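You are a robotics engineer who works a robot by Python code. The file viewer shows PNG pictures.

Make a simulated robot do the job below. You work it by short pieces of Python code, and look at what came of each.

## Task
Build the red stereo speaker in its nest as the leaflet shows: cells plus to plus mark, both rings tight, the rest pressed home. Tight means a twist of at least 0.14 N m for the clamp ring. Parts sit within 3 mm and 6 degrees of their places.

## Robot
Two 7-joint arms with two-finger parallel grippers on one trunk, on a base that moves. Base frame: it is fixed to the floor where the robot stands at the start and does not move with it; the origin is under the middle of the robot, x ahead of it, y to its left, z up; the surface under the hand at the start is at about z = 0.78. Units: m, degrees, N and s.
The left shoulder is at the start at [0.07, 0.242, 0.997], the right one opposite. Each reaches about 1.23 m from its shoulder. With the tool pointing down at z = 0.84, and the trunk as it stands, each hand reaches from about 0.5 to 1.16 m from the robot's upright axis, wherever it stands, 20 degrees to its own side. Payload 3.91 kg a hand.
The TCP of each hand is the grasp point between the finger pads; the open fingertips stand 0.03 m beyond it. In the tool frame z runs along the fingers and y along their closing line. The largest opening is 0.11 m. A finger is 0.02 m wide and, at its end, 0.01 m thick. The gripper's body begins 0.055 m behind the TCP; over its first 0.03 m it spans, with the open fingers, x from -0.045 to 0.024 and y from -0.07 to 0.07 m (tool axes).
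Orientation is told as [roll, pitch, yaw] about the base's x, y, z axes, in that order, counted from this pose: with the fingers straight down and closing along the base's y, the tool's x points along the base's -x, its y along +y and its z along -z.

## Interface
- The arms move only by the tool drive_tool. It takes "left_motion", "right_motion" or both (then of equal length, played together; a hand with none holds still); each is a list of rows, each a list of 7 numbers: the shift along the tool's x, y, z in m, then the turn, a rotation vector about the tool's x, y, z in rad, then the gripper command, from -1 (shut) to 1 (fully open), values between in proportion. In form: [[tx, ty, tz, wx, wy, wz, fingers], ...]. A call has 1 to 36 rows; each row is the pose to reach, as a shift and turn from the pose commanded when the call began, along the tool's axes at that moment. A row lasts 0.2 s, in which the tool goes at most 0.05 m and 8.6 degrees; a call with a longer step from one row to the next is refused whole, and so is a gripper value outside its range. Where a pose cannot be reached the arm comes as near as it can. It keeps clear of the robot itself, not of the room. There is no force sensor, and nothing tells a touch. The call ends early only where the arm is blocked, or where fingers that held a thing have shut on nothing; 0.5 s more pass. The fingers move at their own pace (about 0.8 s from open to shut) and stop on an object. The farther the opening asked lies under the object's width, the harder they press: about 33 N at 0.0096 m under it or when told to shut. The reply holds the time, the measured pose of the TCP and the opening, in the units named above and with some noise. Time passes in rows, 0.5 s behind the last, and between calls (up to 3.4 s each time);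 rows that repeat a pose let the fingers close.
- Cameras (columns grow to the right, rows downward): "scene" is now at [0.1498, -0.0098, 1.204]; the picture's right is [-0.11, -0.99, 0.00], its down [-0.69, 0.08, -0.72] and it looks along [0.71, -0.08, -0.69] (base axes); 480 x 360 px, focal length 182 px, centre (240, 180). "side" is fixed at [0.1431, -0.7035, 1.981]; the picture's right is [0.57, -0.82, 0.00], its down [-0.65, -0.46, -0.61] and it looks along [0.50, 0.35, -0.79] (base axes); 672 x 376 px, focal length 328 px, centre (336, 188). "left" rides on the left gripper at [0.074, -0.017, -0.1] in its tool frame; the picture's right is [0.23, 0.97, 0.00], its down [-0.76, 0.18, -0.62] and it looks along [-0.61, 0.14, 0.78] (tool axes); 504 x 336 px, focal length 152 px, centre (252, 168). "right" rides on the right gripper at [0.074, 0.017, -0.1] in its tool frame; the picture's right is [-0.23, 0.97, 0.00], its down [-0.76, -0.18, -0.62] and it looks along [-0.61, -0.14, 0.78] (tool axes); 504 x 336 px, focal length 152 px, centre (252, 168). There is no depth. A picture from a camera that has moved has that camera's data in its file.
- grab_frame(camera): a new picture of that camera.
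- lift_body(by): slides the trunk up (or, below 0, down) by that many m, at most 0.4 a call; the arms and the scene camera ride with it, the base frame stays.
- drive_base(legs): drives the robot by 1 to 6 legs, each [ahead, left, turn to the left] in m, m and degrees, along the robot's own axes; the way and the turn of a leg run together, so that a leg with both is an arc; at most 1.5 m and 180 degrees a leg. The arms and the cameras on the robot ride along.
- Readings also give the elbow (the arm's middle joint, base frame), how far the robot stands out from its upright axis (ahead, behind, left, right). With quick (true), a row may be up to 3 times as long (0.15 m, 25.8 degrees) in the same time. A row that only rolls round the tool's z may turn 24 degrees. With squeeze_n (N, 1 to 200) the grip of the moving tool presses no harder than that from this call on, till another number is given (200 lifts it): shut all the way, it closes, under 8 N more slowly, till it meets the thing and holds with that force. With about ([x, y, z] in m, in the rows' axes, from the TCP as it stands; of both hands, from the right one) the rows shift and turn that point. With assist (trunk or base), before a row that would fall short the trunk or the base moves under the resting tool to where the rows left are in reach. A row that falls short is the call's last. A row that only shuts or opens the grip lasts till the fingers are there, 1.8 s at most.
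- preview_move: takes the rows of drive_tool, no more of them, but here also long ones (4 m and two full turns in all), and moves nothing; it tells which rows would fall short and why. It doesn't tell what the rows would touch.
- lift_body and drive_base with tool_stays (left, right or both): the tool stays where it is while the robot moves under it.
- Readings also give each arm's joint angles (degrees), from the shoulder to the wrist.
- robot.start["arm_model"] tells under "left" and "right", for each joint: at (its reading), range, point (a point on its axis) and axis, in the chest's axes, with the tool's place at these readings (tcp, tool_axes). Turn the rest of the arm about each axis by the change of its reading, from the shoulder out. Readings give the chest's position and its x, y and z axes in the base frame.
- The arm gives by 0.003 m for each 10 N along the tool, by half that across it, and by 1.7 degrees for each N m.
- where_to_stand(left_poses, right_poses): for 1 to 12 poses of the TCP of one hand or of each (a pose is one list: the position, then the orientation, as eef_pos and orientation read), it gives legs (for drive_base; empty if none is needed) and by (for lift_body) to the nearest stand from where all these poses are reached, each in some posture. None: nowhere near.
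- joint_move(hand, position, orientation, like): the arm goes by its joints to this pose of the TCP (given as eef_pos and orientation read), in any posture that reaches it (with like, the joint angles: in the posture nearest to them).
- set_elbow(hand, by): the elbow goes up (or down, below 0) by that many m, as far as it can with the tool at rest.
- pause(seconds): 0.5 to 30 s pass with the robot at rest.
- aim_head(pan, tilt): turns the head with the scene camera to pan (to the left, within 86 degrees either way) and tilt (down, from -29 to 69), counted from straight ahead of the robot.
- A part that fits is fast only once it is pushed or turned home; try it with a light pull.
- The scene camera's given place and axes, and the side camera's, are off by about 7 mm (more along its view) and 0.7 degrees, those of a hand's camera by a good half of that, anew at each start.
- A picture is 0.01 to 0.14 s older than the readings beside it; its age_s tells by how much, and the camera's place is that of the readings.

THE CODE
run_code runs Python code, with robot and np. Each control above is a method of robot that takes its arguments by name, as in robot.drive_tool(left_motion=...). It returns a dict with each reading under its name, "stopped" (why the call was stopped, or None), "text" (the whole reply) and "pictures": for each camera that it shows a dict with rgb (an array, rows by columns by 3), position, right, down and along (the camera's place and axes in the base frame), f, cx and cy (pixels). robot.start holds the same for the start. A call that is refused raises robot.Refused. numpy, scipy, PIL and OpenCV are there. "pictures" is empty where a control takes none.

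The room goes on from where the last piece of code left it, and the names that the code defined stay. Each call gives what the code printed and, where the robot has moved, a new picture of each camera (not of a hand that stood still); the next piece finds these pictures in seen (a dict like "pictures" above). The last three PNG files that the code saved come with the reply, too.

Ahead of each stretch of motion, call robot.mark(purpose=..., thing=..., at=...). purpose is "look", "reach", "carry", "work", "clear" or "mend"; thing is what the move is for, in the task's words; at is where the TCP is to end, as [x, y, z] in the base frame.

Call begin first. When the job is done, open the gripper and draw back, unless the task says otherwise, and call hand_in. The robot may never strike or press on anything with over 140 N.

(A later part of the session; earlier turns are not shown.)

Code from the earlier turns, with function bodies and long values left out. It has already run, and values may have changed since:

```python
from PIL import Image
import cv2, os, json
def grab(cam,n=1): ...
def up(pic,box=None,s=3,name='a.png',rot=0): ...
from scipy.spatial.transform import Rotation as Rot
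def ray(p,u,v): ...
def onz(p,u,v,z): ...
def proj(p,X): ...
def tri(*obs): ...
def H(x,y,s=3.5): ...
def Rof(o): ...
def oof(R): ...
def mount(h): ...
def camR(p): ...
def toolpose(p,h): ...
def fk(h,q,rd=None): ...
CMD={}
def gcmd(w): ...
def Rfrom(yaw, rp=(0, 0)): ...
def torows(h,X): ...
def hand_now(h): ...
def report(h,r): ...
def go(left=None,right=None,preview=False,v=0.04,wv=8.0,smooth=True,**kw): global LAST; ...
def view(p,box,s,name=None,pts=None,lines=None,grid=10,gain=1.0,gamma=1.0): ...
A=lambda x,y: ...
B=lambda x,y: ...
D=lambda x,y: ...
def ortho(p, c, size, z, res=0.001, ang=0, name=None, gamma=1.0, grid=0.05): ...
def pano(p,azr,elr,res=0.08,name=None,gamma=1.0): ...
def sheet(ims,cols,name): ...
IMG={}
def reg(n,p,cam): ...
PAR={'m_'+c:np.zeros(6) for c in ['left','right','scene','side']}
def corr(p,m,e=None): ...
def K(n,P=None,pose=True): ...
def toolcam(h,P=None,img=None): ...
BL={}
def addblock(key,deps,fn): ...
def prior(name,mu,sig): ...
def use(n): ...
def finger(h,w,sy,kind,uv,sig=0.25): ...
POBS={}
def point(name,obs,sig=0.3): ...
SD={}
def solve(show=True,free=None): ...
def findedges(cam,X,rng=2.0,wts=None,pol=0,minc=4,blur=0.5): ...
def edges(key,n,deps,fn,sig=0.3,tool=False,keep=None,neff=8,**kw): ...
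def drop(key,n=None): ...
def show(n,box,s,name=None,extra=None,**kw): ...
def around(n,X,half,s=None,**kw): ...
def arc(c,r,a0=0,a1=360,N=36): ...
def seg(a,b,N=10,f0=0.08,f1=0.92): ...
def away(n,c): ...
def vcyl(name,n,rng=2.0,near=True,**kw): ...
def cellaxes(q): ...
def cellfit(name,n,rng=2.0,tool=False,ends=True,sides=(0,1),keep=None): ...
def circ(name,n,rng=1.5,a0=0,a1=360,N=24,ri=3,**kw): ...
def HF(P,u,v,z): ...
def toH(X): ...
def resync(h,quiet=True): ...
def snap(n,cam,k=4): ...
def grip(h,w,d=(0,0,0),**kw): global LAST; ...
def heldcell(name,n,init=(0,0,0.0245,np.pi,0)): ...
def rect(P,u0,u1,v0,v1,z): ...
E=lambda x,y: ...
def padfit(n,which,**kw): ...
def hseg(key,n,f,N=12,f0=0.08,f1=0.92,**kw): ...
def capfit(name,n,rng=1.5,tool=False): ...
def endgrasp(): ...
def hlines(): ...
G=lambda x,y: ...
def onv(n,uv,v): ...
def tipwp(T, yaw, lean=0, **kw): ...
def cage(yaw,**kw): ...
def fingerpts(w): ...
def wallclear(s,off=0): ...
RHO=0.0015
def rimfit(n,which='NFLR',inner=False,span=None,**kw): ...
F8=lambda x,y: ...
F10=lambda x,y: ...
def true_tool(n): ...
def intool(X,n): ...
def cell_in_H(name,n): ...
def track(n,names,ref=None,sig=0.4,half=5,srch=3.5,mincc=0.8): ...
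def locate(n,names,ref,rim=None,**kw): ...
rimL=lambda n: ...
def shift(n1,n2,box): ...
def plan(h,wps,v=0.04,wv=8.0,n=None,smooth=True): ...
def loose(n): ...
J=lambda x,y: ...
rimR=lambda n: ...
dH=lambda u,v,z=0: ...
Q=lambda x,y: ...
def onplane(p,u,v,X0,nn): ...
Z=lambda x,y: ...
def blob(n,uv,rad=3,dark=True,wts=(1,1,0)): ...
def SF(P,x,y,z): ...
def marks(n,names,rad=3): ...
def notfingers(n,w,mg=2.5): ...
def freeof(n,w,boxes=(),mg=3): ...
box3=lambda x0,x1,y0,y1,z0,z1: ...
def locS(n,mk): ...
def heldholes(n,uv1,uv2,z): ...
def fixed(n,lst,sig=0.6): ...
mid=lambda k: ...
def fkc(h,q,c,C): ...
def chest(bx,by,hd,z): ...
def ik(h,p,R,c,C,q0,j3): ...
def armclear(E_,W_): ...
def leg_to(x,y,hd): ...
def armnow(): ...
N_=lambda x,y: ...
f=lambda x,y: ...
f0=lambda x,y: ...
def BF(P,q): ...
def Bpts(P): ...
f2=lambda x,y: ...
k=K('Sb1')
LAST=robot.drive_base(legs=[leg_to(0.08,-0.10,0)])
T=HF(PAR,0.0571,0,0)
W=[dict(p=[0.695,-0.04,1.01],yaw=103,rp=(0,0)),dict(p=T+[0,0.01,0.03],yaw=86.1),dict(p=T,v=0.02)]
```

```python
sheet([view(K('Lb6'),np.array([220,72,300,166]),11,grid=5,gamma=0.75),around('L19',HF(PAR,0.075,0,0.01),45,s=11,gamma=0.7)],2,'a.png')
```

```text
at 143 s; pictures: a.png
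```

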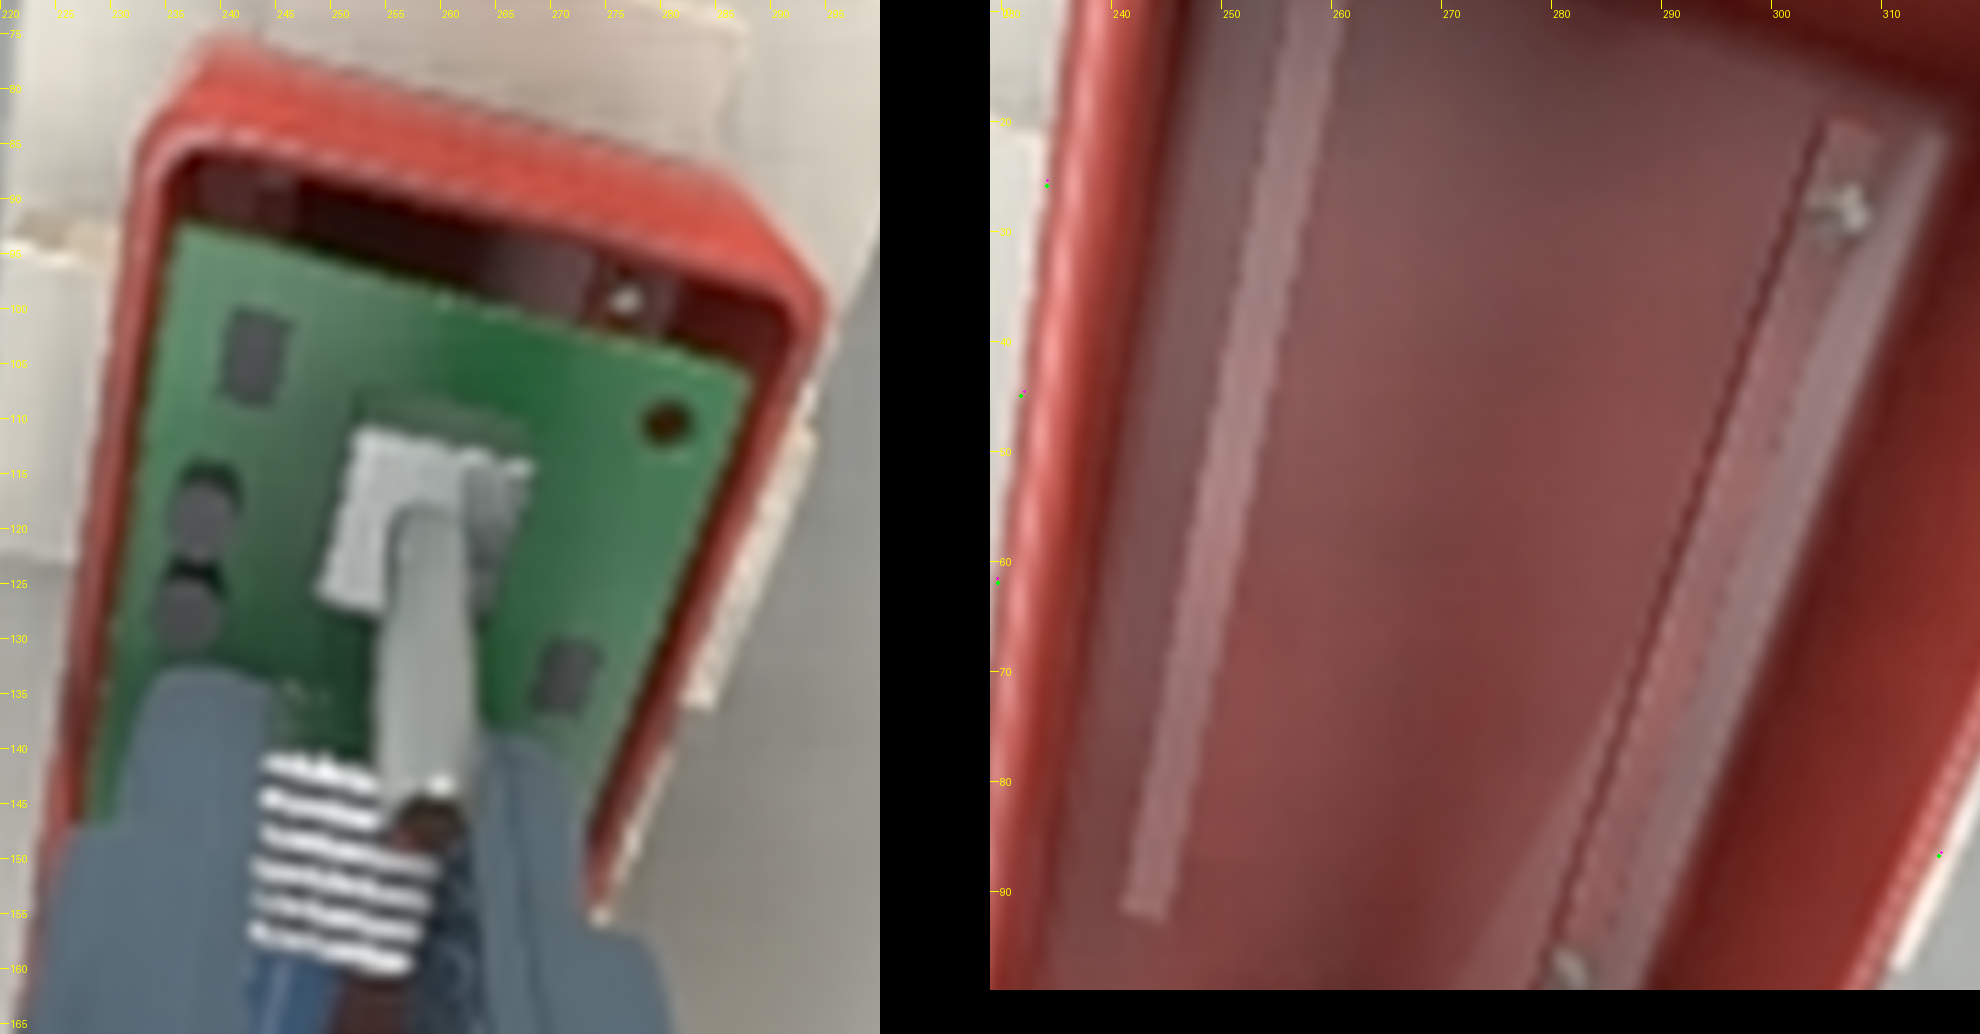

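```python
PAR['Bt']=np.array([0.0135,0,0.034,0,0,0.])
def BT(P,q):  # board -> tool: u = tool x, v = -tool y, z = -tool z
    b=P['Bt'];return b[:3]+Rot.from_rotvec(b[3:]).apply(np.asarray(q,float)*[1,-1,-1])
f6=lambda x,y:(220+x/11,72+y/11);f3=lambda x,y:(215+x/11,88+y/11)
o6={n:f6(*q) for n,q in dict(c0=(178,219),c1=(755,373),h0=(667,423),p0=(357,424),p1=(538,460),p3=(315,601),s0=(265,752),s2=(410,976),s3=(247,942)).items()}
o6['h0']=blob('Lb6',o6['h0'],3.5,dark=True,wts=(0,1,0));o6['sh']=f3(481,641);print(o6['h0'])
addblock(('Bt','Lb6'),['Bt','Bd'],lambda P,o=o6:(proj(toolcam('left',P),BT(P,[Bpts(P)[k] for k in o]))-np.array(list(o.values())))/np.array([0.12 if k=='h0' else 0.3 for k in o])[:,None])
prior('Bt',[0.0135,0,0.034,0,0,0],[.003,.0004,.003,.01,.02,.01])
solve(False,free=['B','Bd','Bt','e_Lb0','e_Lb1','e_Lb2'])
print('Bt',np.round(PAR['Bt'][:3]*1000,2),np.round(np.degrees(PAR['Bt'][3:]),2),np.round(SD['Bt'][:3]*1000,2),np.round(np.degrees(SD['Bt'][3:]),2));print(np.round(BL[('Bt','Lb6')][1](PAR),1).ravel(),np.round(PAR['Bd']*1000,1))
def locB(n,pin=True):
    loose(n);prior('e_'+n,np.zeros(6),[.003,.003,.0015,.002,.002,.006])
    for it in range(3):
        rimfit(n,'NF',rng=[4,1.5,1.2][it],keep=lambda m:m[:,1]<145); rimfit(n,'R',inner=True,rng=[4,2,1.2][it])
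        if pin: point('bpin2',{n:blob(n,pin,2.5,dark=False,wts=(0,1,1))},0.4)
        solve(False,free=['e_'+n])
    t,R=true_tool(n);print('e',np.round(PAR['e_'+n][:3]*1000,1),np.round(np.degrees(PAR['e_'+n][3:]),2),'+-',np.round(SD['e_'+n][:3]*1000,2),'tcp H',np.round(toH(t)*1000,1))
    for k_ in ('h0','h1','c0','c3'): print(k_,np.round(toH(t+R@BT(PAR,Bpts(PAR)[k_]))*1000,2))
    if pin: print('pin res',BL[('p','bpin2',n)][1](PAR))
locB('Lb6',(276.9,99.2))
print('pins',toH(PAR['bpin2'])*1000,toH(PAR['bpin1'])*1000,POBS['bpin2'],POBS['bpin1'])
show('Lb6',np.array([215,66,305,166]),10,'a.png',gamma=0.75,pts=[PAR['bpin2']])
```

```text
(np.float64(280.6371484407673), np.float64(110.52594403181422))
Bt [13.96  0.17 32.56] [-1.37 -0.03 -0.5 ] [0.51 0.19 1.28] [0.23 0.34 0.22]
[-0.9  2.2 -0.8 -0.2  0.7 -0.3 -0.7 -1.1  0.4  1.5 -0.2 -0.8  0.4 -0.9 -0.1  0.3 -6.9 -0.8  1.2  0.3] [ 29.3  22.9  23.9  17.9  14.8   7.1  10.8  -3.9 -23.1   8.4  15.3  53.6]
e [ 1.  -1.   0.1] [-0.04 -0.01 -0.07] +- [0.38 0.35 0.43] tcp H [57.2  2.2 84. ]
h0 [ 95.28 -15.6   51.67]
h1 [ 47.42 -15.95  51.56]
c0 [100.31  25.26  51.08]
c3 [41.79 24.83 50.94]
pin res [ 0.2767 -2.0568]
pins [ 94.8383 -18.088    8.3991] [ 46.966  -17.5403   9.1615] {'L6': (442.3333333333333, 79.66666666666667), 'R1': (142.0, 54.90909090909091), 'L18': (298.2857142857143, 34.285714285714285), 'L19': (np.float64(307.2748198104765), np.float64(27.773730147406212)), 'L20': (np.float64(314.1586121160989), np.float64(25.914776448666913)), 'Lb6': (np.float64(276.9653473344538), np.float64(99.35531513094956))} {'L6': (384.0, 87.66666666666667), 'R1': (194.36363636363637, 54.81818181818182), 'L18': (278.2857142857143, 93.85714285714286), 'L19': (np.float64(282.1677254501984), np.float64(97.48163959422581)), 'L20': (np.float64(284.7334330535803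), np.float64(102.86548509008375))}
at 143 s; pictures: a.png
```

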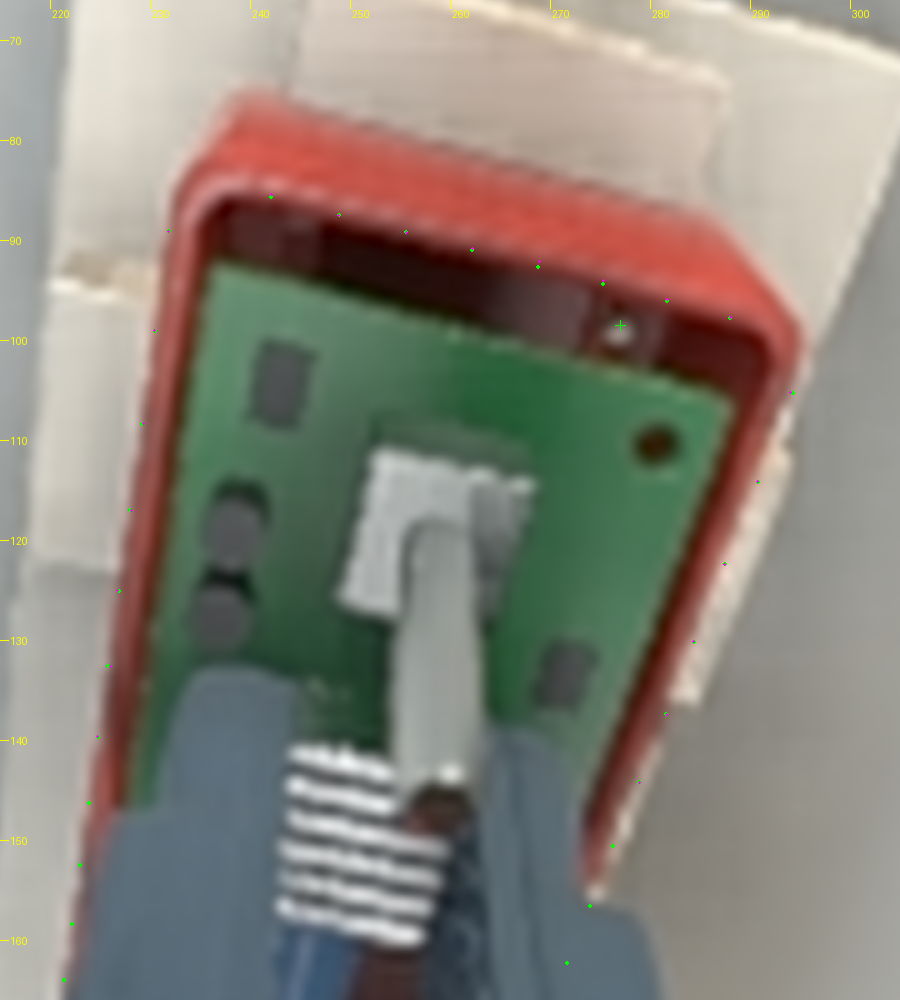

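```python
o6.pop('s3')
solve(False,free=['B','Bd','Bt','e_Lb0','e_Lb1','e_Lb2'])
print('Bt',np.round(PAR['Bt'][:3]*1000,2),np.round(np.degrees(PAR['Bt'][3:]),2),np.round(PAR['Bd']*1000,1))
def rimfn(n,w,inner,f=(0.03,0.97),N=24):
    o=K(n)['position']
    def fn(P):
        d=P['Hd'];a,b=d[0]-RHO,d[1]-RHO
        p0,p1=dict(N=((-a,-b),(a,-b)),F=((a,b),(-a,b)),L=((-a,b),(-a,-b)),R=((a,-b),(a,b)))[w]
        A_,B_=HF(P,*p0,d[2]),HF(P,*p1,d[2]); nn=np.cross(B_-A_,o-A_);nn/=np.linalg.norm(nn)
        if inner: nn=-nn
        return seg(A_+RHO*nn,B_+RHO*nn,N,*f)
    return fn
def locB(n,pin=None,ymax=145):
    loose(n);prior('e_'+n,np.zeros(6),[.003,.003,.0015,.002,.002,.006]);drop('H_',n)
    for it in range(3):
        rg=[2.5,1.5,1.2][it]
        for w,ff in (('N',(0.6,0.96)),('F',(0.04,0.4))):
            edges('H_o'+w,n,['H','Hd'],rimfn(n,w,False,ff),wts=(0,1,0),pol=-1,rng=rg,keep=lambda m:m[:,1]<ymax)
            if it: edges('H_i'+w,n,['H','Hd'],rimfn(n,w,True,ff),wts=(0.5,0.5,0),pol=-1,rng=rg,sig=0.5,keep=lambda m:m[:,1]<ymax)
        edges('H_iR',n,['H','Hd'],rimfn(n,'R',True,(0.15,0.85),10),wts=(0.5,0.5,0),pol=-1,rng=rg,sig=0.5)
        if pin: point('bpin2',{n:blob(n,pin,2.5,dark=False,wts=(0,1,1))},0.4)
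        solve(False,free=['e_'+n])
    t,R=true_tool(n);print('e',np.round(PAR['e_'+n][:3]*1000,1),np.round(np.degrees(PAR['e_'+n][3:]),2),'+-',np.round(SD['e_'+n][:3]*1000,2),'tcp H',np.round(toH(t)*1000,1))
    for k_ in ('h0','h1','c0','c3'): print(k_,np.round(toH(t+R@BT(PAR,Bpts(PAR)[k_]))*1000,2))
    print({k[1]:np.round(np.mean(b[1](PAR)),2) for k,b in BL.items() if isinstance(k,tuple) and k[0]=='e' and k[-1]==n})
    if pin: print('pin res',BL[('p','bpin2',n)][1](PAR))
locB('Lb6',(276.9,99.2))
show('Lb6',np.array([215,66,305,166]),10,'a.png',gamma=0.75,pts=[PAR['bpin2']])
```

```text
Bt [13.98  0.05 32.64] [-1.32  0.03 -0.23] [ 29.3  22.9  24.   17.9  14.8   7.1  10.9  -3.9 -23.2   8.5  15.2  53.7]
e [ 0.6 -1.  -0. ] [-0.03 -0.02 -0.15] +- [0.37 0.33 0.37] tcp H [57.1  2.  84. ]
h0 [ 95.14 -15.94  51.53]
h1 [ 47.21 -16.    51.37]
c0 [100.4   24.94  50.98]
c3 [41.86 24.86 50.79]
{'H_oN': np.float64(-0.5), 'H_oF': np.float64(-0.34), 'H_iR': np.float64(0.2), 'H_iN': np.float64(1.75), 'H_iF': np.float64(0.73)}
pin res [-0.2765 -2.4694]
at 143 s; pictures: a.png
```

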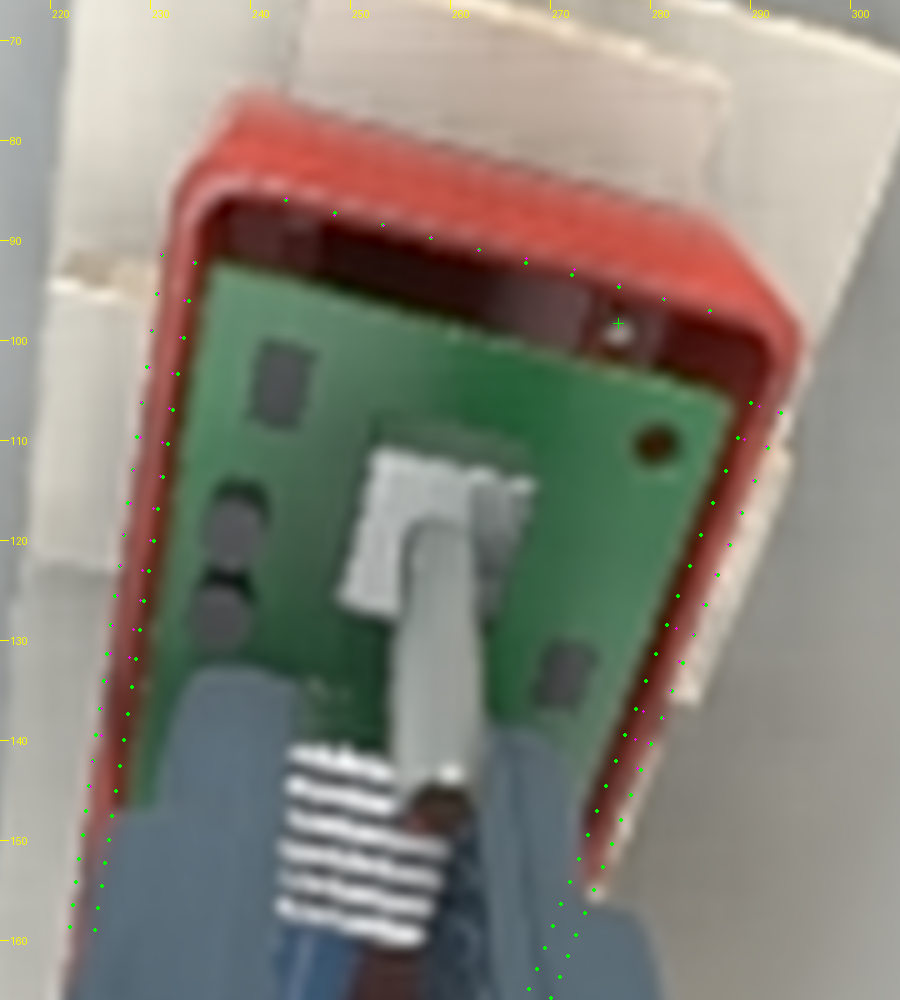

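```python
go(left=[dict(d=dH(-0.0006,-0.0025,-0.010),rp=(0,-0.8),v=0.008),dict(d=[0,0,-0.025],v=0.012)])
snap('Lb7','left',8);use('Lb7');PAR['e_Lb7']=PAR['e_Lb6'].copy();locB('Lb7')
show('Lb7',np.array([205,66,325,166]),10,'a.png',gamma=0.65,pts=[PAR['bpin2']])
```

```text
left tcp [ 0.6921 -0.3316  0.8455] err mm [ 1.7 -0.8  0.5] read err [ 2.6 -0.7 -0.2] rot err [-0.13  0.14 -0.02] yaw 86.1 w 0.0154 
   q [71.7, 1.9, -115.3, 83.3, -108.4, 62.9, -2.2] elbow [0.6552, 0.116, 1.2767] t 144.9
e [ 0.   0.5 -0.1] [ 0.01 -0.01  0.14] +- [0.32 0.26 0.25] tcp H [56.7 -0.9 49.9]
h0 [ 94.76 -18.32  17.27]
h1 [ 46.84 -18.63  17.18]
c0 [99.81 22.58 17.12]
c3 [41.27 22.21 17.01]
{'H_oN': np.float64(-0.79), 'H_oF': np.float64(-0.28), 'H_iR': np.float64(-0.0), 'H_iN': np.float64(2.04), 'H_iF': np.float64(0.52)}
at 145 s; pictures: scene, left, side, a.png
```

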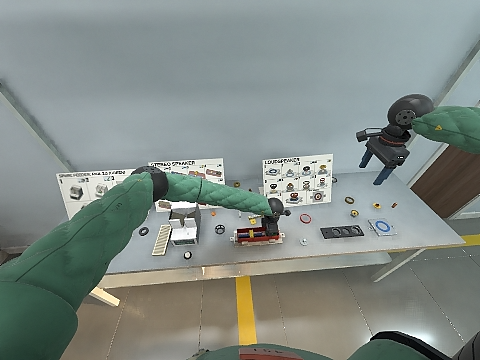

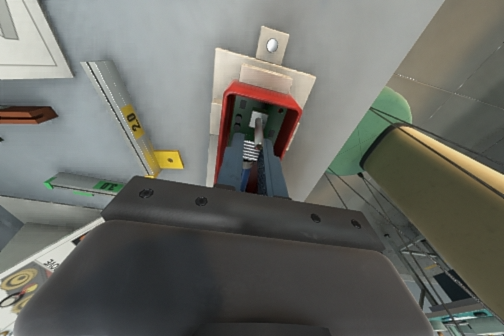

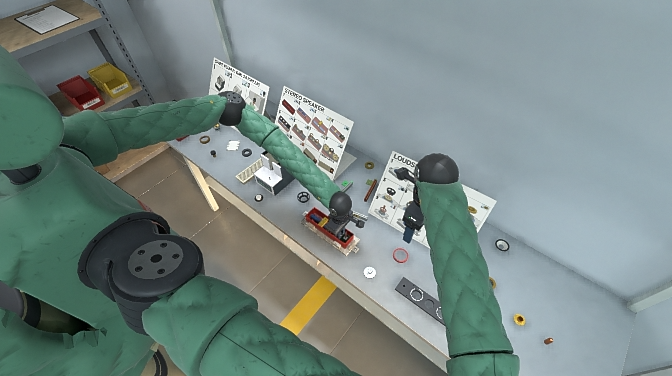

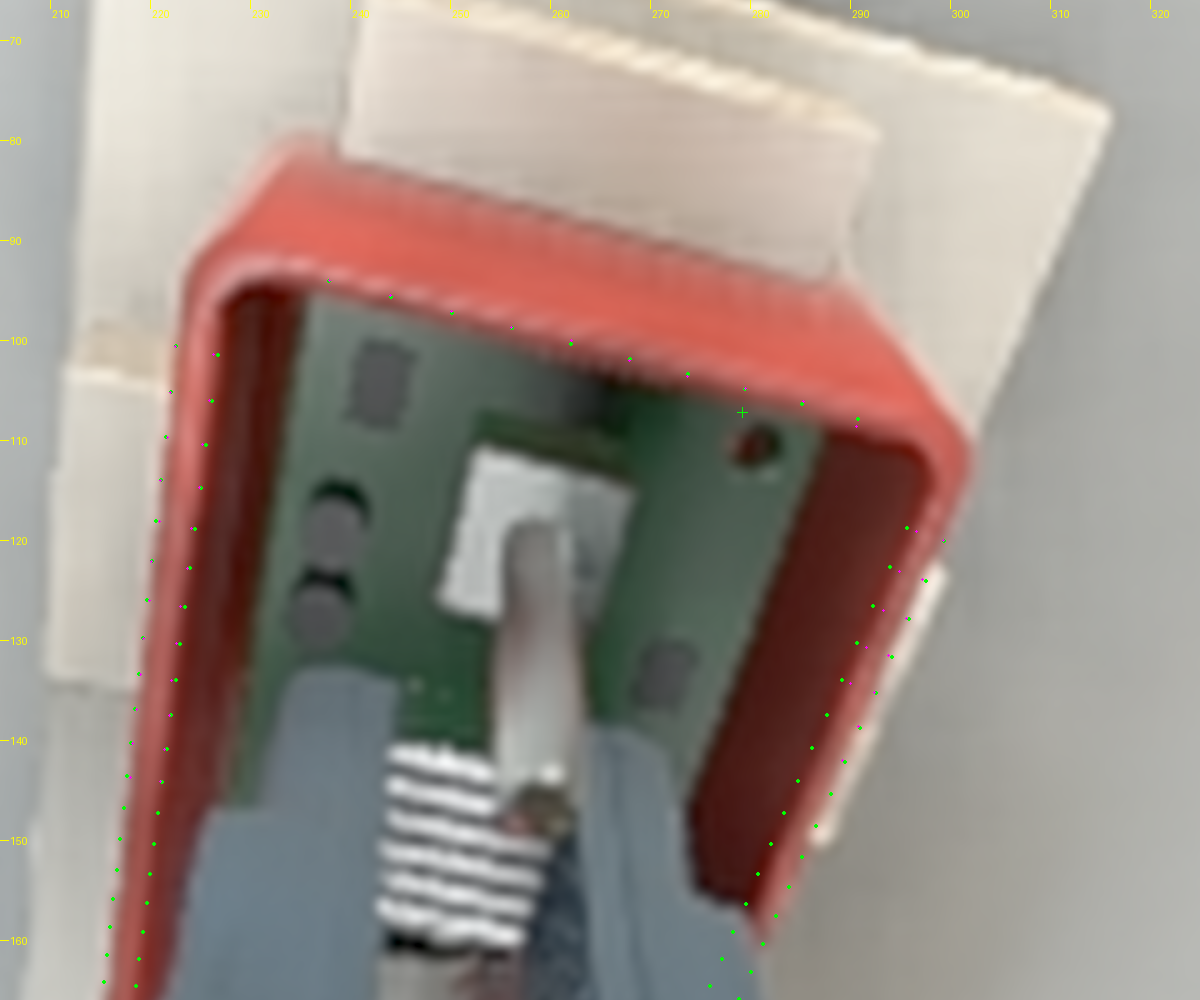

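```python
go(left=[dict(d=dH(-0.0002,0.0004,-0.003),v=0.003),dict(d=[0,0,-0.008],v=0.003)])
def lookB(n,prev):
    snap(n,'left',8);use(n);t0,_=true_tool(prev);t1,_=true_tool(n);PAR['e_'+n][:2]=(t0-t1)[:2];locB(n)
    print('z true-cmd',round((true_tool(n)[0][2]-CMD['left']['p'][2])*1000,2),'slip',shift('Lb7',n,(236,108,274,132)))
    show(n,np.array([205,66,325,166]),10,'a.png',gamma=0.65)
lookB('Lb8','Lb7')
```

```text
left tcp [ 0.6927 -0.3308  0.8354] err mm [ 1.9 -0.2  1.4] read err [ 2.  -0.6  0.4] rot err [-0.1   0.16 -0.07] yaw 86.1 w 0.0154 
   q [71.0, 1.7, -115.6, 82.3, -108.8, 62.4, -2.6] elbow [0.6525, 0.1138, 1.2714] t 146.3
e [-0.4  0.4 -0.6] [-0.01 -0.01  0.05] +- [0.3  0.24 0.24] tcp H [56.  -0.6 39.4]
h0 [ 94.05 -18.07   6.68]
h1 [ 46.12 -18.26   6.6 ]
c0 [99.2  22.82  6.51]
c3 [40.66 22.59  6.42]
{'H_oN': np.float64(0.12), 'H_oF': np.float64(-0.43), 'H_iR': np.float64(-0.01), 'H_iF': np.float64(0.79)}
z true-cmd 0.85 slip (0.01, 0.04, 0.99)
at 146 s; pictures: scene, left, side, a.png
```

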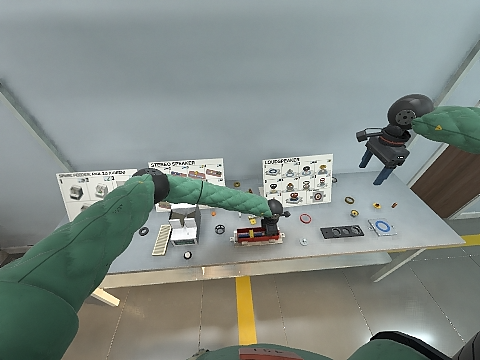

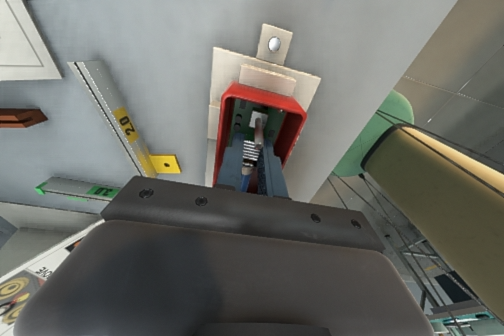

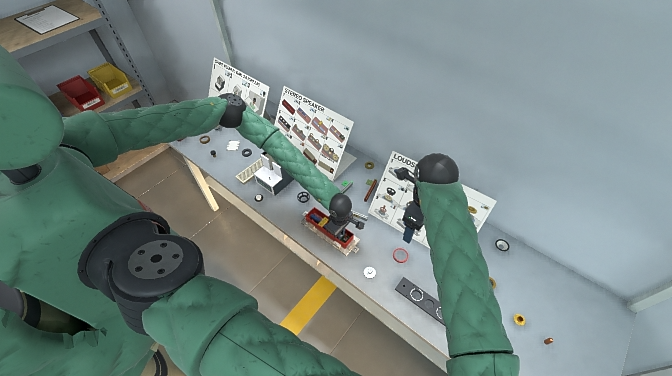

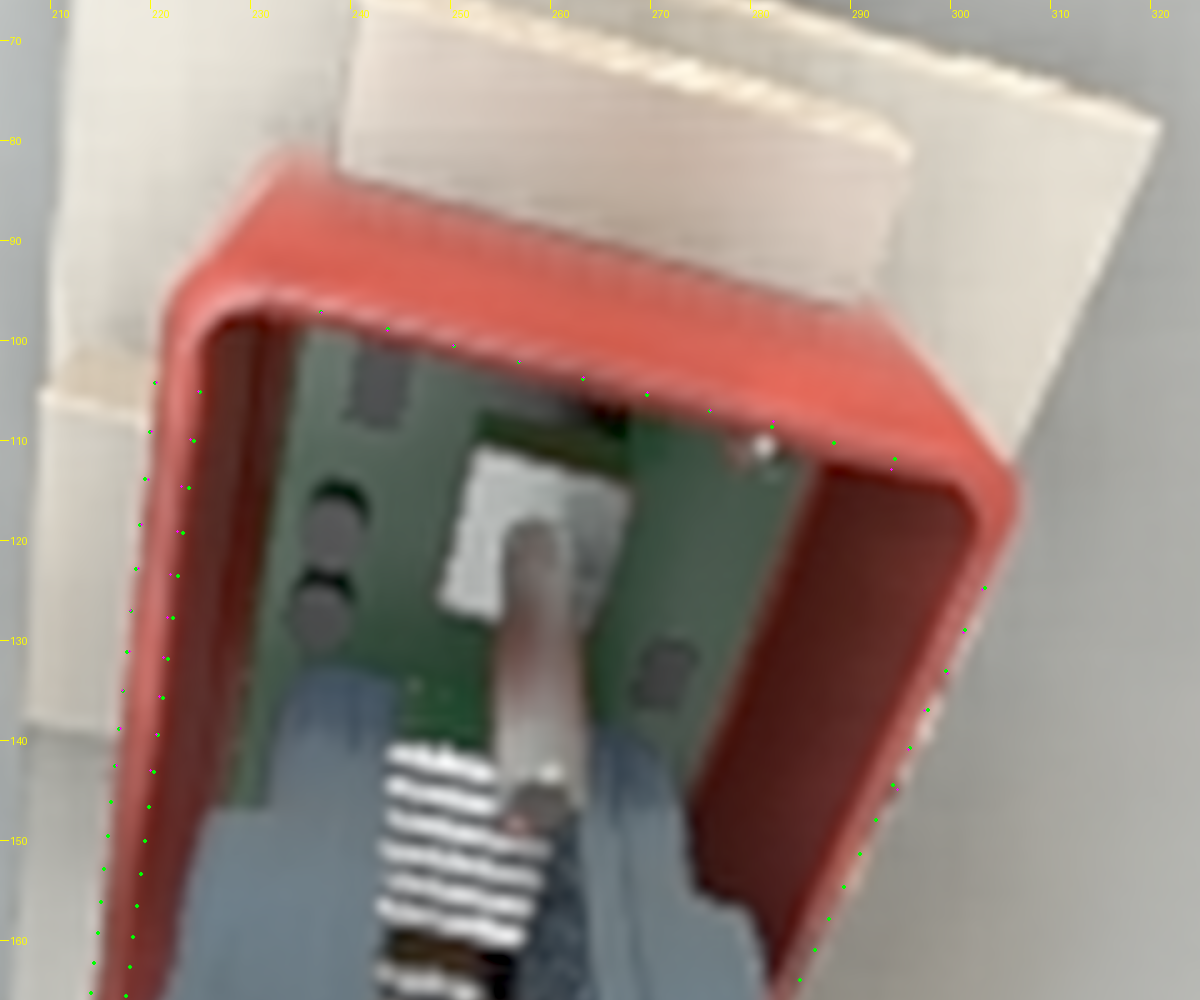

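```python
robot.mark(purpose='work',thing='board',at=(CMD['left']['p']+[0,0,-0.003]).tolist())
go(left=[dict(d=[0,0,-0.007],v=0.002)])
lookB('Lb9','Lb8');print(CMD['left']['p'])
```

```text
left tcp [ 0.6915 -0.3301  0.8336] err mm [0.7 0.5 6.6] read err [ 2.3 -2.6  6.4] rot err [-0.14  0.04 -0.04] yaw 86.1 w 0.0154 
   q [70.8, 1.5, -115.6, 81.8, -108.8, 62.3, -2.7] elbow [0.6488, 0.1143, 1.2685] t 147.6
e [ 1.2 -0.9 -0. ] [ 0.   -0.02  0.22] +- [0.3  0.24 0.24] tcp H [56.6 -0.4 38.1]
h0 [ 94.72 -17.75   5.36]
h1 [ 46.8  -18.1    5.27]
c0 [99.73 23.16  5.29]
c3 [41.19 22.73  5.17]
{'H_oN': np.float64(0.04), 'H_oF': np.float64(-0.45), 'H_iR': np.float64(-0.01), 'H_iF': np.float64(0.77)}
z true-cmd 6.56 slip (0.03, 0.16, 0.97)
[ 0.6908 -0.3306  0.827 ]
at 148 s; pictures: scene, side, a.png
```

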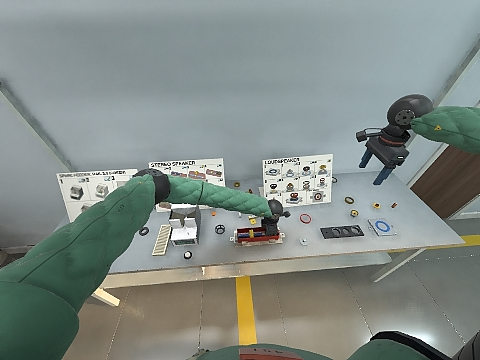

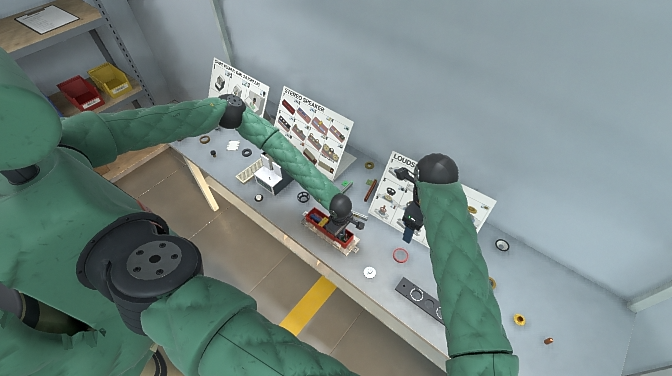

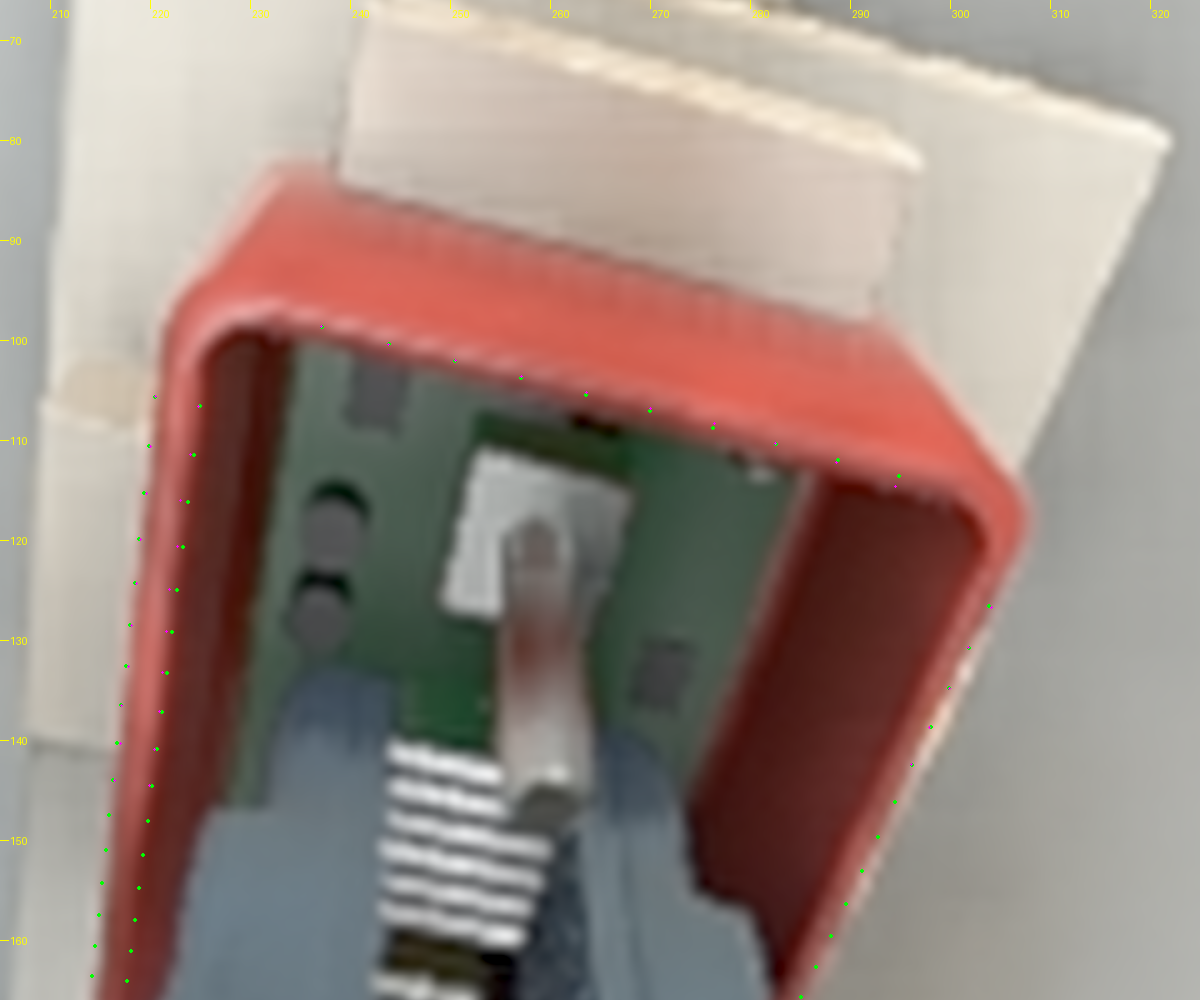

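```python
go(left=[dict(z=0.8216,v=0.002)])
lookB('Lb10','Lb9');print(shift('Lb9','Lb10',(222,82,306,100)),shift('Lb9','Lb10',(250,15,300,62)))
```

```text
left tcp [ 0.6925 -0.3313  0.8332] err mm [ 1.7 -0.7 11.6] read err [ 2.6 -2.8 11.7] rot err [-0.01  0.2   0.03] yaw 86.1 w 0.0153 
   q [70.6, 1.4, -115.5, 81.3, -108.4, 62.4, -3.3] elbow [0.65, 0.1128, 1.2695] t 148.8
e [0.2 0.2 0.4] [ 0.01 -0.01  0.21] +- [0.3  0.24 0.25] tcp H [56.7 -0.3 38.1]
h0 [ 94.75 -17.7    5.36]
h1 [ 46.83 -18.11   5.36]
c0 [99.72 23.21  5.15]
c3 [41.18 22.72  5.16]
{'H_oN': np.float64(0.02), 'H_oF': np.float64(-0.42), 'H_iR': np.float64(-0.01), 'H_iF': np.float64(0.71)}
z true-cmd 11.98 slip (0.03, 0.16, 0.97)
(0.01, 0.16, 1.0) (-0.07, 0.3, 0.98)
at 149 s; pictures: scene, side, a.png
```

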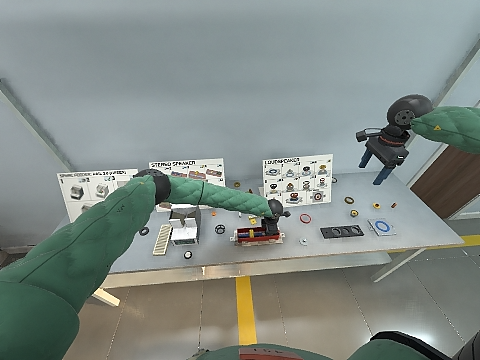

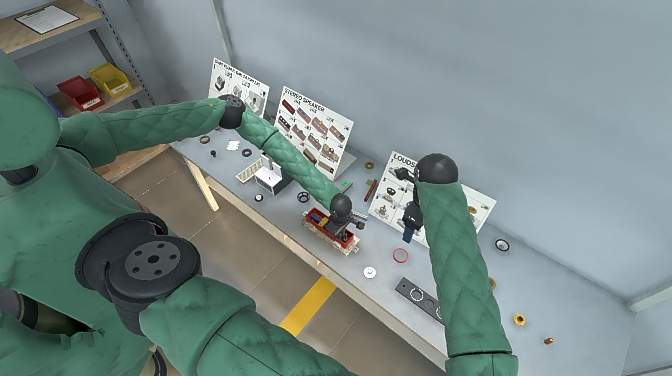

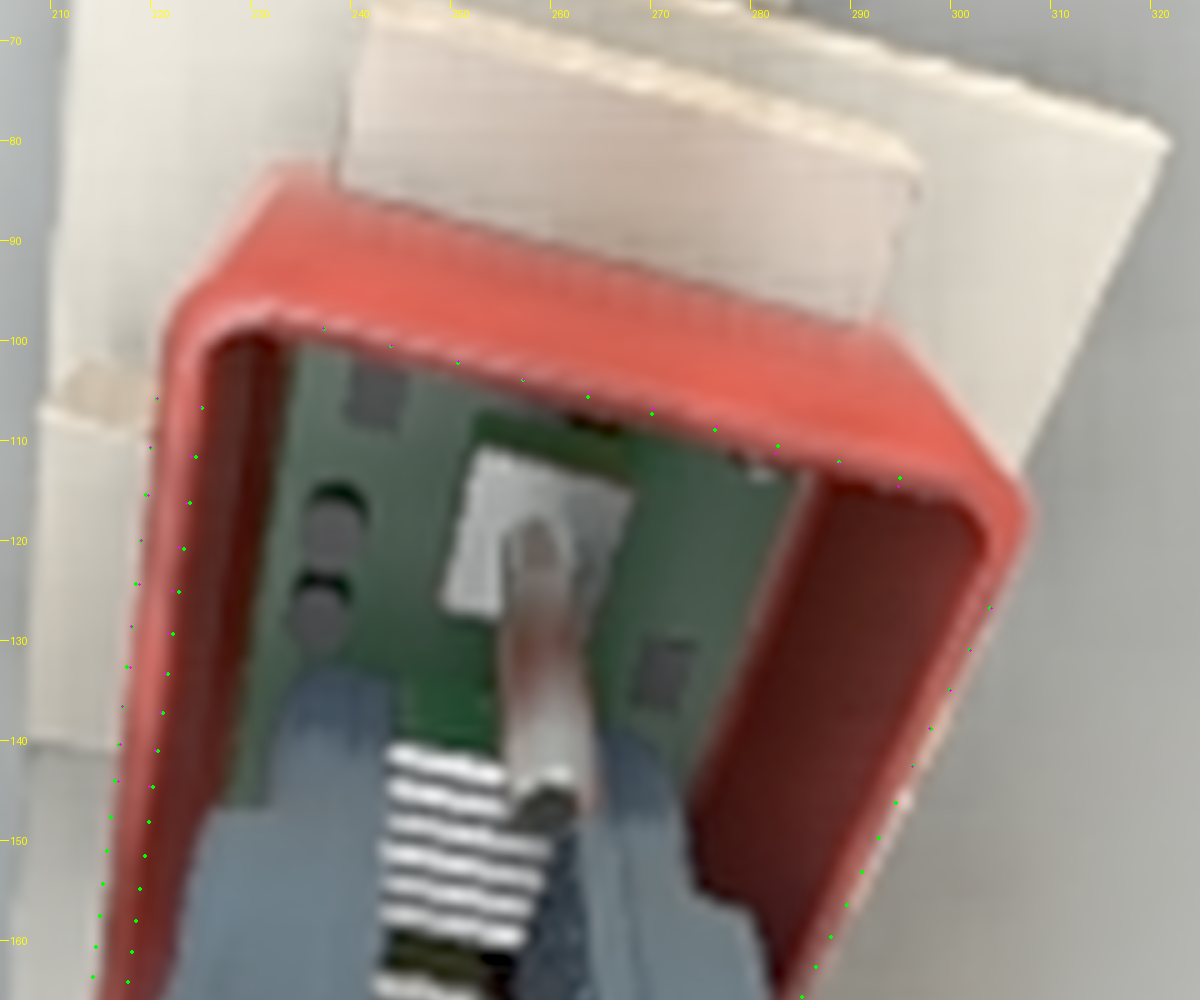

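```python
go(left=[dict(z=0.8325,v=0.005),dict(z=0.8350,v=0.001)])
lookB('Lb11','Lb10')
for a in ('Lb8','Lb9','Lb11'): print(a,'rimR',shift('Lb10',a,(236,94,300,118)),'rimN',shift('Lb10',a,(290,122,308,150)),'nest',shift('Lb10',a,(250,15,300,62)),'nest corner',shift('Lb10',a,(300,68,328,100)),'rail',shift('Lb10',a,(70,55,180,175)))
```

```text
left tcp [ 0.69   -0.3306  0.8364] err mm [-0.8 -0.   1.4] read err [-0.2  0.7  0.7] rot err [-0.15  0.08 -0.03] yaw 86.1 w 0.0153 
   q [71.0, 1.8, -115.5, 82.5, -108.9, 62.5, -2.5] elbow [0.6541, 0.114, 1.2699] t 150.3
e [ 1.8  0.4 -0.4] [ 0.   -0.02  0.14] +- [0.3  0.24 0.24] tcp H [55.8 -1.3 40.5]
h0 [ 93.94 -18.65   7.79]
h1 [ 46.01 -18.95   7.68]
c0 [98.99 22.25  7.69]
c3 [40.45 21.88  7.56]
{'H_oN': np.float64(0.05), 'H_oF': np.float64(-0.48), 'H_iR': np.float64(-0.0), 'H_iF': np.float64(0.84)}
z true-cmd 0.96 slip (0.04, 0.07, 0.98)
Lb8 rimR (0.2, -1.07, 0.97) rimN (-0.18, -2.59, 0.98) nest (-0.48, -1.26, 0.97) nest corner (-0.79, -1.31, 0.98) rail (0.82, -1.56, 0.97)
Lb9 rimR (0.06, -0.05, 1.0) rimN (-0.02, -0.25, 0.99) nest (0.07, -0.31, 0.98) nest corner (0.09, -0.2, 1.0) rail (0.28, -0.68, 0.98)
Lb11 rimR (0.07, -1.75, 0.96) rimN ('far', np.float64(-0.7999999999999998), np.float64(-4.0)) nest (-1.03, -2.24, 0.97) nest corner (-1.32, -2.53, 0.98) rail (0.93, -2.51, 0.96)
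at 150 s; pictures: scene, side, a.png
```

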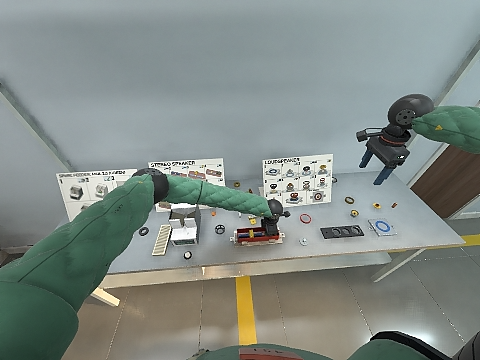

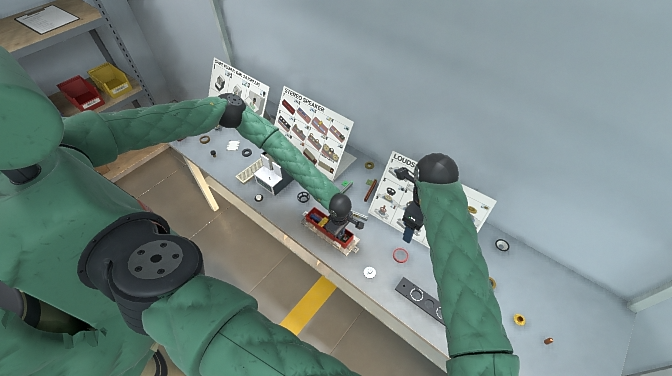

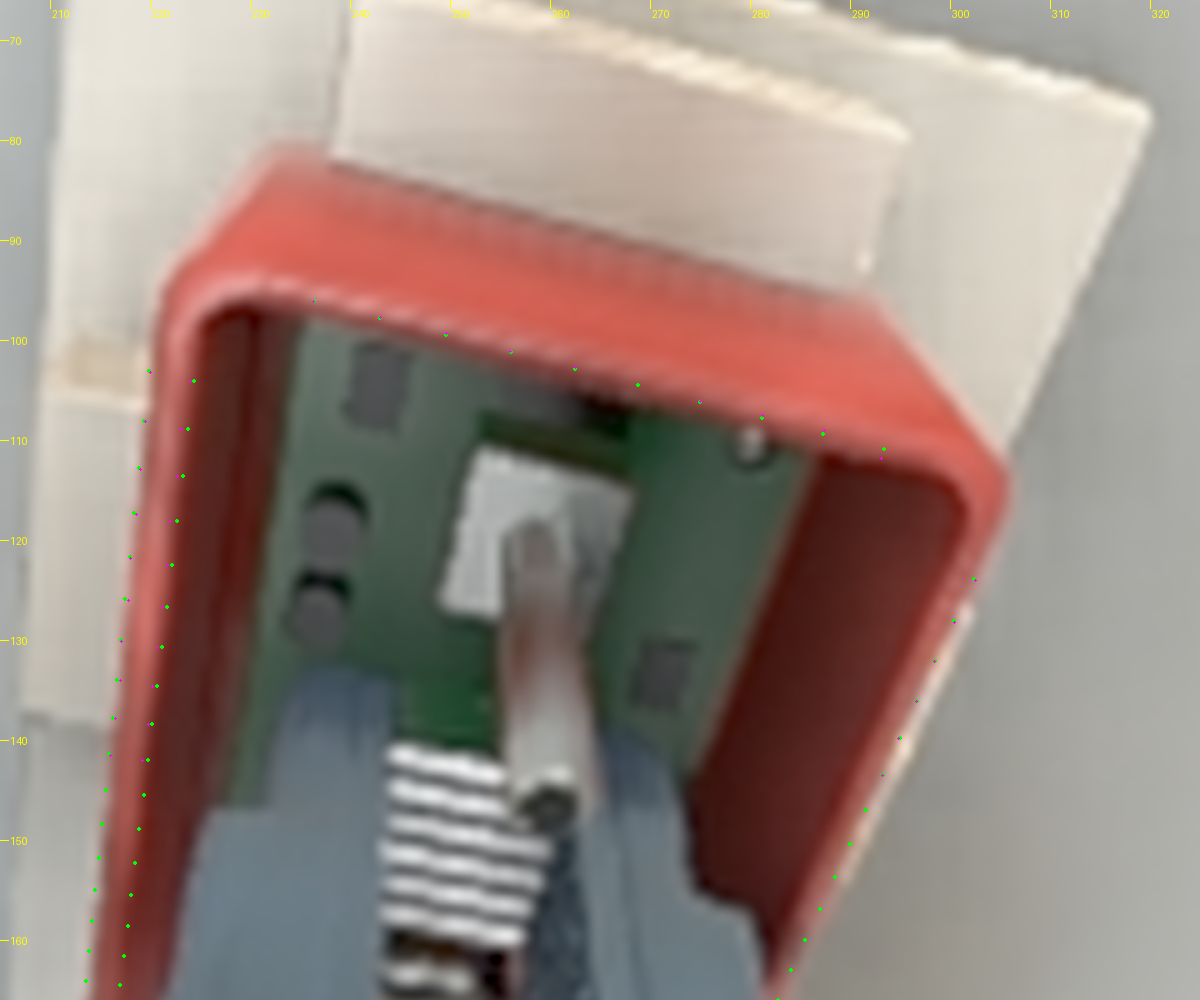

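```python
C0=np.array([0.99,0.07,0.91])
res=[]
for n in IMG:
    k=K(n);d=C0-k['position'];z=d@k['along'];uv=proj(k,C0)
    if z>0 and 0<uv[0]<k['rgb'].shape[1] and 0<uv[1]<k['rgb'].shape[0]: res.append((round(k['f']/z/1000,2),n,np.round(uv).tolist()))
print(sorted(res)[::-1][:14])
import os;print(sorted(os.listdir('.')));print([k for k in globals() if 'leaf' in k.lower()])
```

```text
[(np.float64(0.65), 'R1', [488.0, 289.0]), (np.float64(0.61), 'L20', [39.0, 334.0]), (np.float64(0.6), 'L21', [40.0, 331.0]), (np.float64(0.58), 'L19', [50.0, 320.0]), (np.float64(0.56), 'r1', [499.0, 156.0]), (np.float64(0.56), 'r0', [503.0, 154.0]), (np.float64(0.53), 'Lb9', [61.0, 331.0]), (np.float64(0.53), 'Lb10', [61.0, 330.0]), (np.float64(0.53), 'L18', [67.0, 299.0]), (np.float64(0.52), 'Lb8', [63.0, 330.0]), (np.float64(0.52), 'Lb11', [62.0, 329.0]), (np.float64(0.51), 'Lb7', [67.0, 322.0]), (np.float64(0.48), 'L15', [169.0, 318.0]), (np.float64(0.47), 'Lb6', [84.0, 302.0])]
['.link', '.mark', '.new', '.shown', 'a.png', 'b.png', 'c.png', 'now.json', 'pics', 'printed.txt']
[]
at 150 s; pictures: none, as the robot has not moved
```

```python
k=K('sd');LC=np.array([onz(k,285.5,86.5,1.046),onz(k,356,119.5,1.046),onz(k,331.5,189,0.783),onz(k,270,143,0.783)]);print(LC)
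def leafimg(n,W_=1500,H_=1050):
    k=K(n);a,b=np.meshgrid((np.arange(W_)+.5)/W_,(np.arange(H_)+.5)/H_)
    X=LC[0]+a[...,None]*(LC[1]-LC[0])+b[...,None]*(LC[2]-LC[1]);uv=proj(k,X).astype(np.float32)-.5
    return Image.fromarray(np.clip(cv2.remap(k['rgbf'],uv[...,0],uv[...,1],cv2.INTER_LANCZOS4),0,255).astype(np.uint8))
C4=LC[0]+0.87*(LC[1]-LC[0])+0.27*(LC[2]-LC[1]);nl=np.cross(LC[1]-LC[0],LC[2]-LC[1]);nl/=np.linalg.norm(nl);res=[]
for n in IMG:
    k=K(n);uv=proj(k,C4)
    if (C4-k['position'])@k['along']>0 and 0<uv[0]<k['rgb'].shape[1] and 0<uv[1]<k['rgb'].shape[0]:
        a=proj(k,C4+0.01*(LC[1]-LC[0]))-uv;b=proj(k,C4+0.01*(LC[2]-LC[1]))-uv;res.append((round(float(abs(a[0]*b[1]-a[1]*b[0]))**.5,2),n,np.round(uv).tolist()))
res=sorted(res)[::-1];print(res[:20])
sheet([leafimg(n,600,420) for _,n,_ in res[:12]],3,'a.png')
```

```text
[[ 1.0984  0.2703  1.046 ]
 [ 1.0909 -0.1368  1.046 ]
 [ 0.8831 -0.1499  0.783 ]
 [ 0.9455  0.2891  0.783 ]]
[(2.27, 'r0', [424.0, 212.0]), (2.25, 'r1', [420.0, 213.0]), (2.08, 'l1', [5.0, 197.0]), (2.06, 'l0', [9.0, 197.0]), (0.97, 's1', [174.0, 90.0]), (0.86, 's5', [180.0, 120.0]), (0.85, 's3', [181.0, 120.0]), (0.85, 's18', [181.0, 121.0]), (0.85, 's0', [233.0, 80.0]), (0.78, 'sd5', [339.0, 134.0]), (0.78, 'sd18', [339.0, 134.0]), (0.78, 'sd', [339.0, 134.0]), (0.78, 'Db1', [339.0, 134.0]), (0.5, 'Sb1', [227.0, 157.0])]
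at 150 s; pictures: a.png
```

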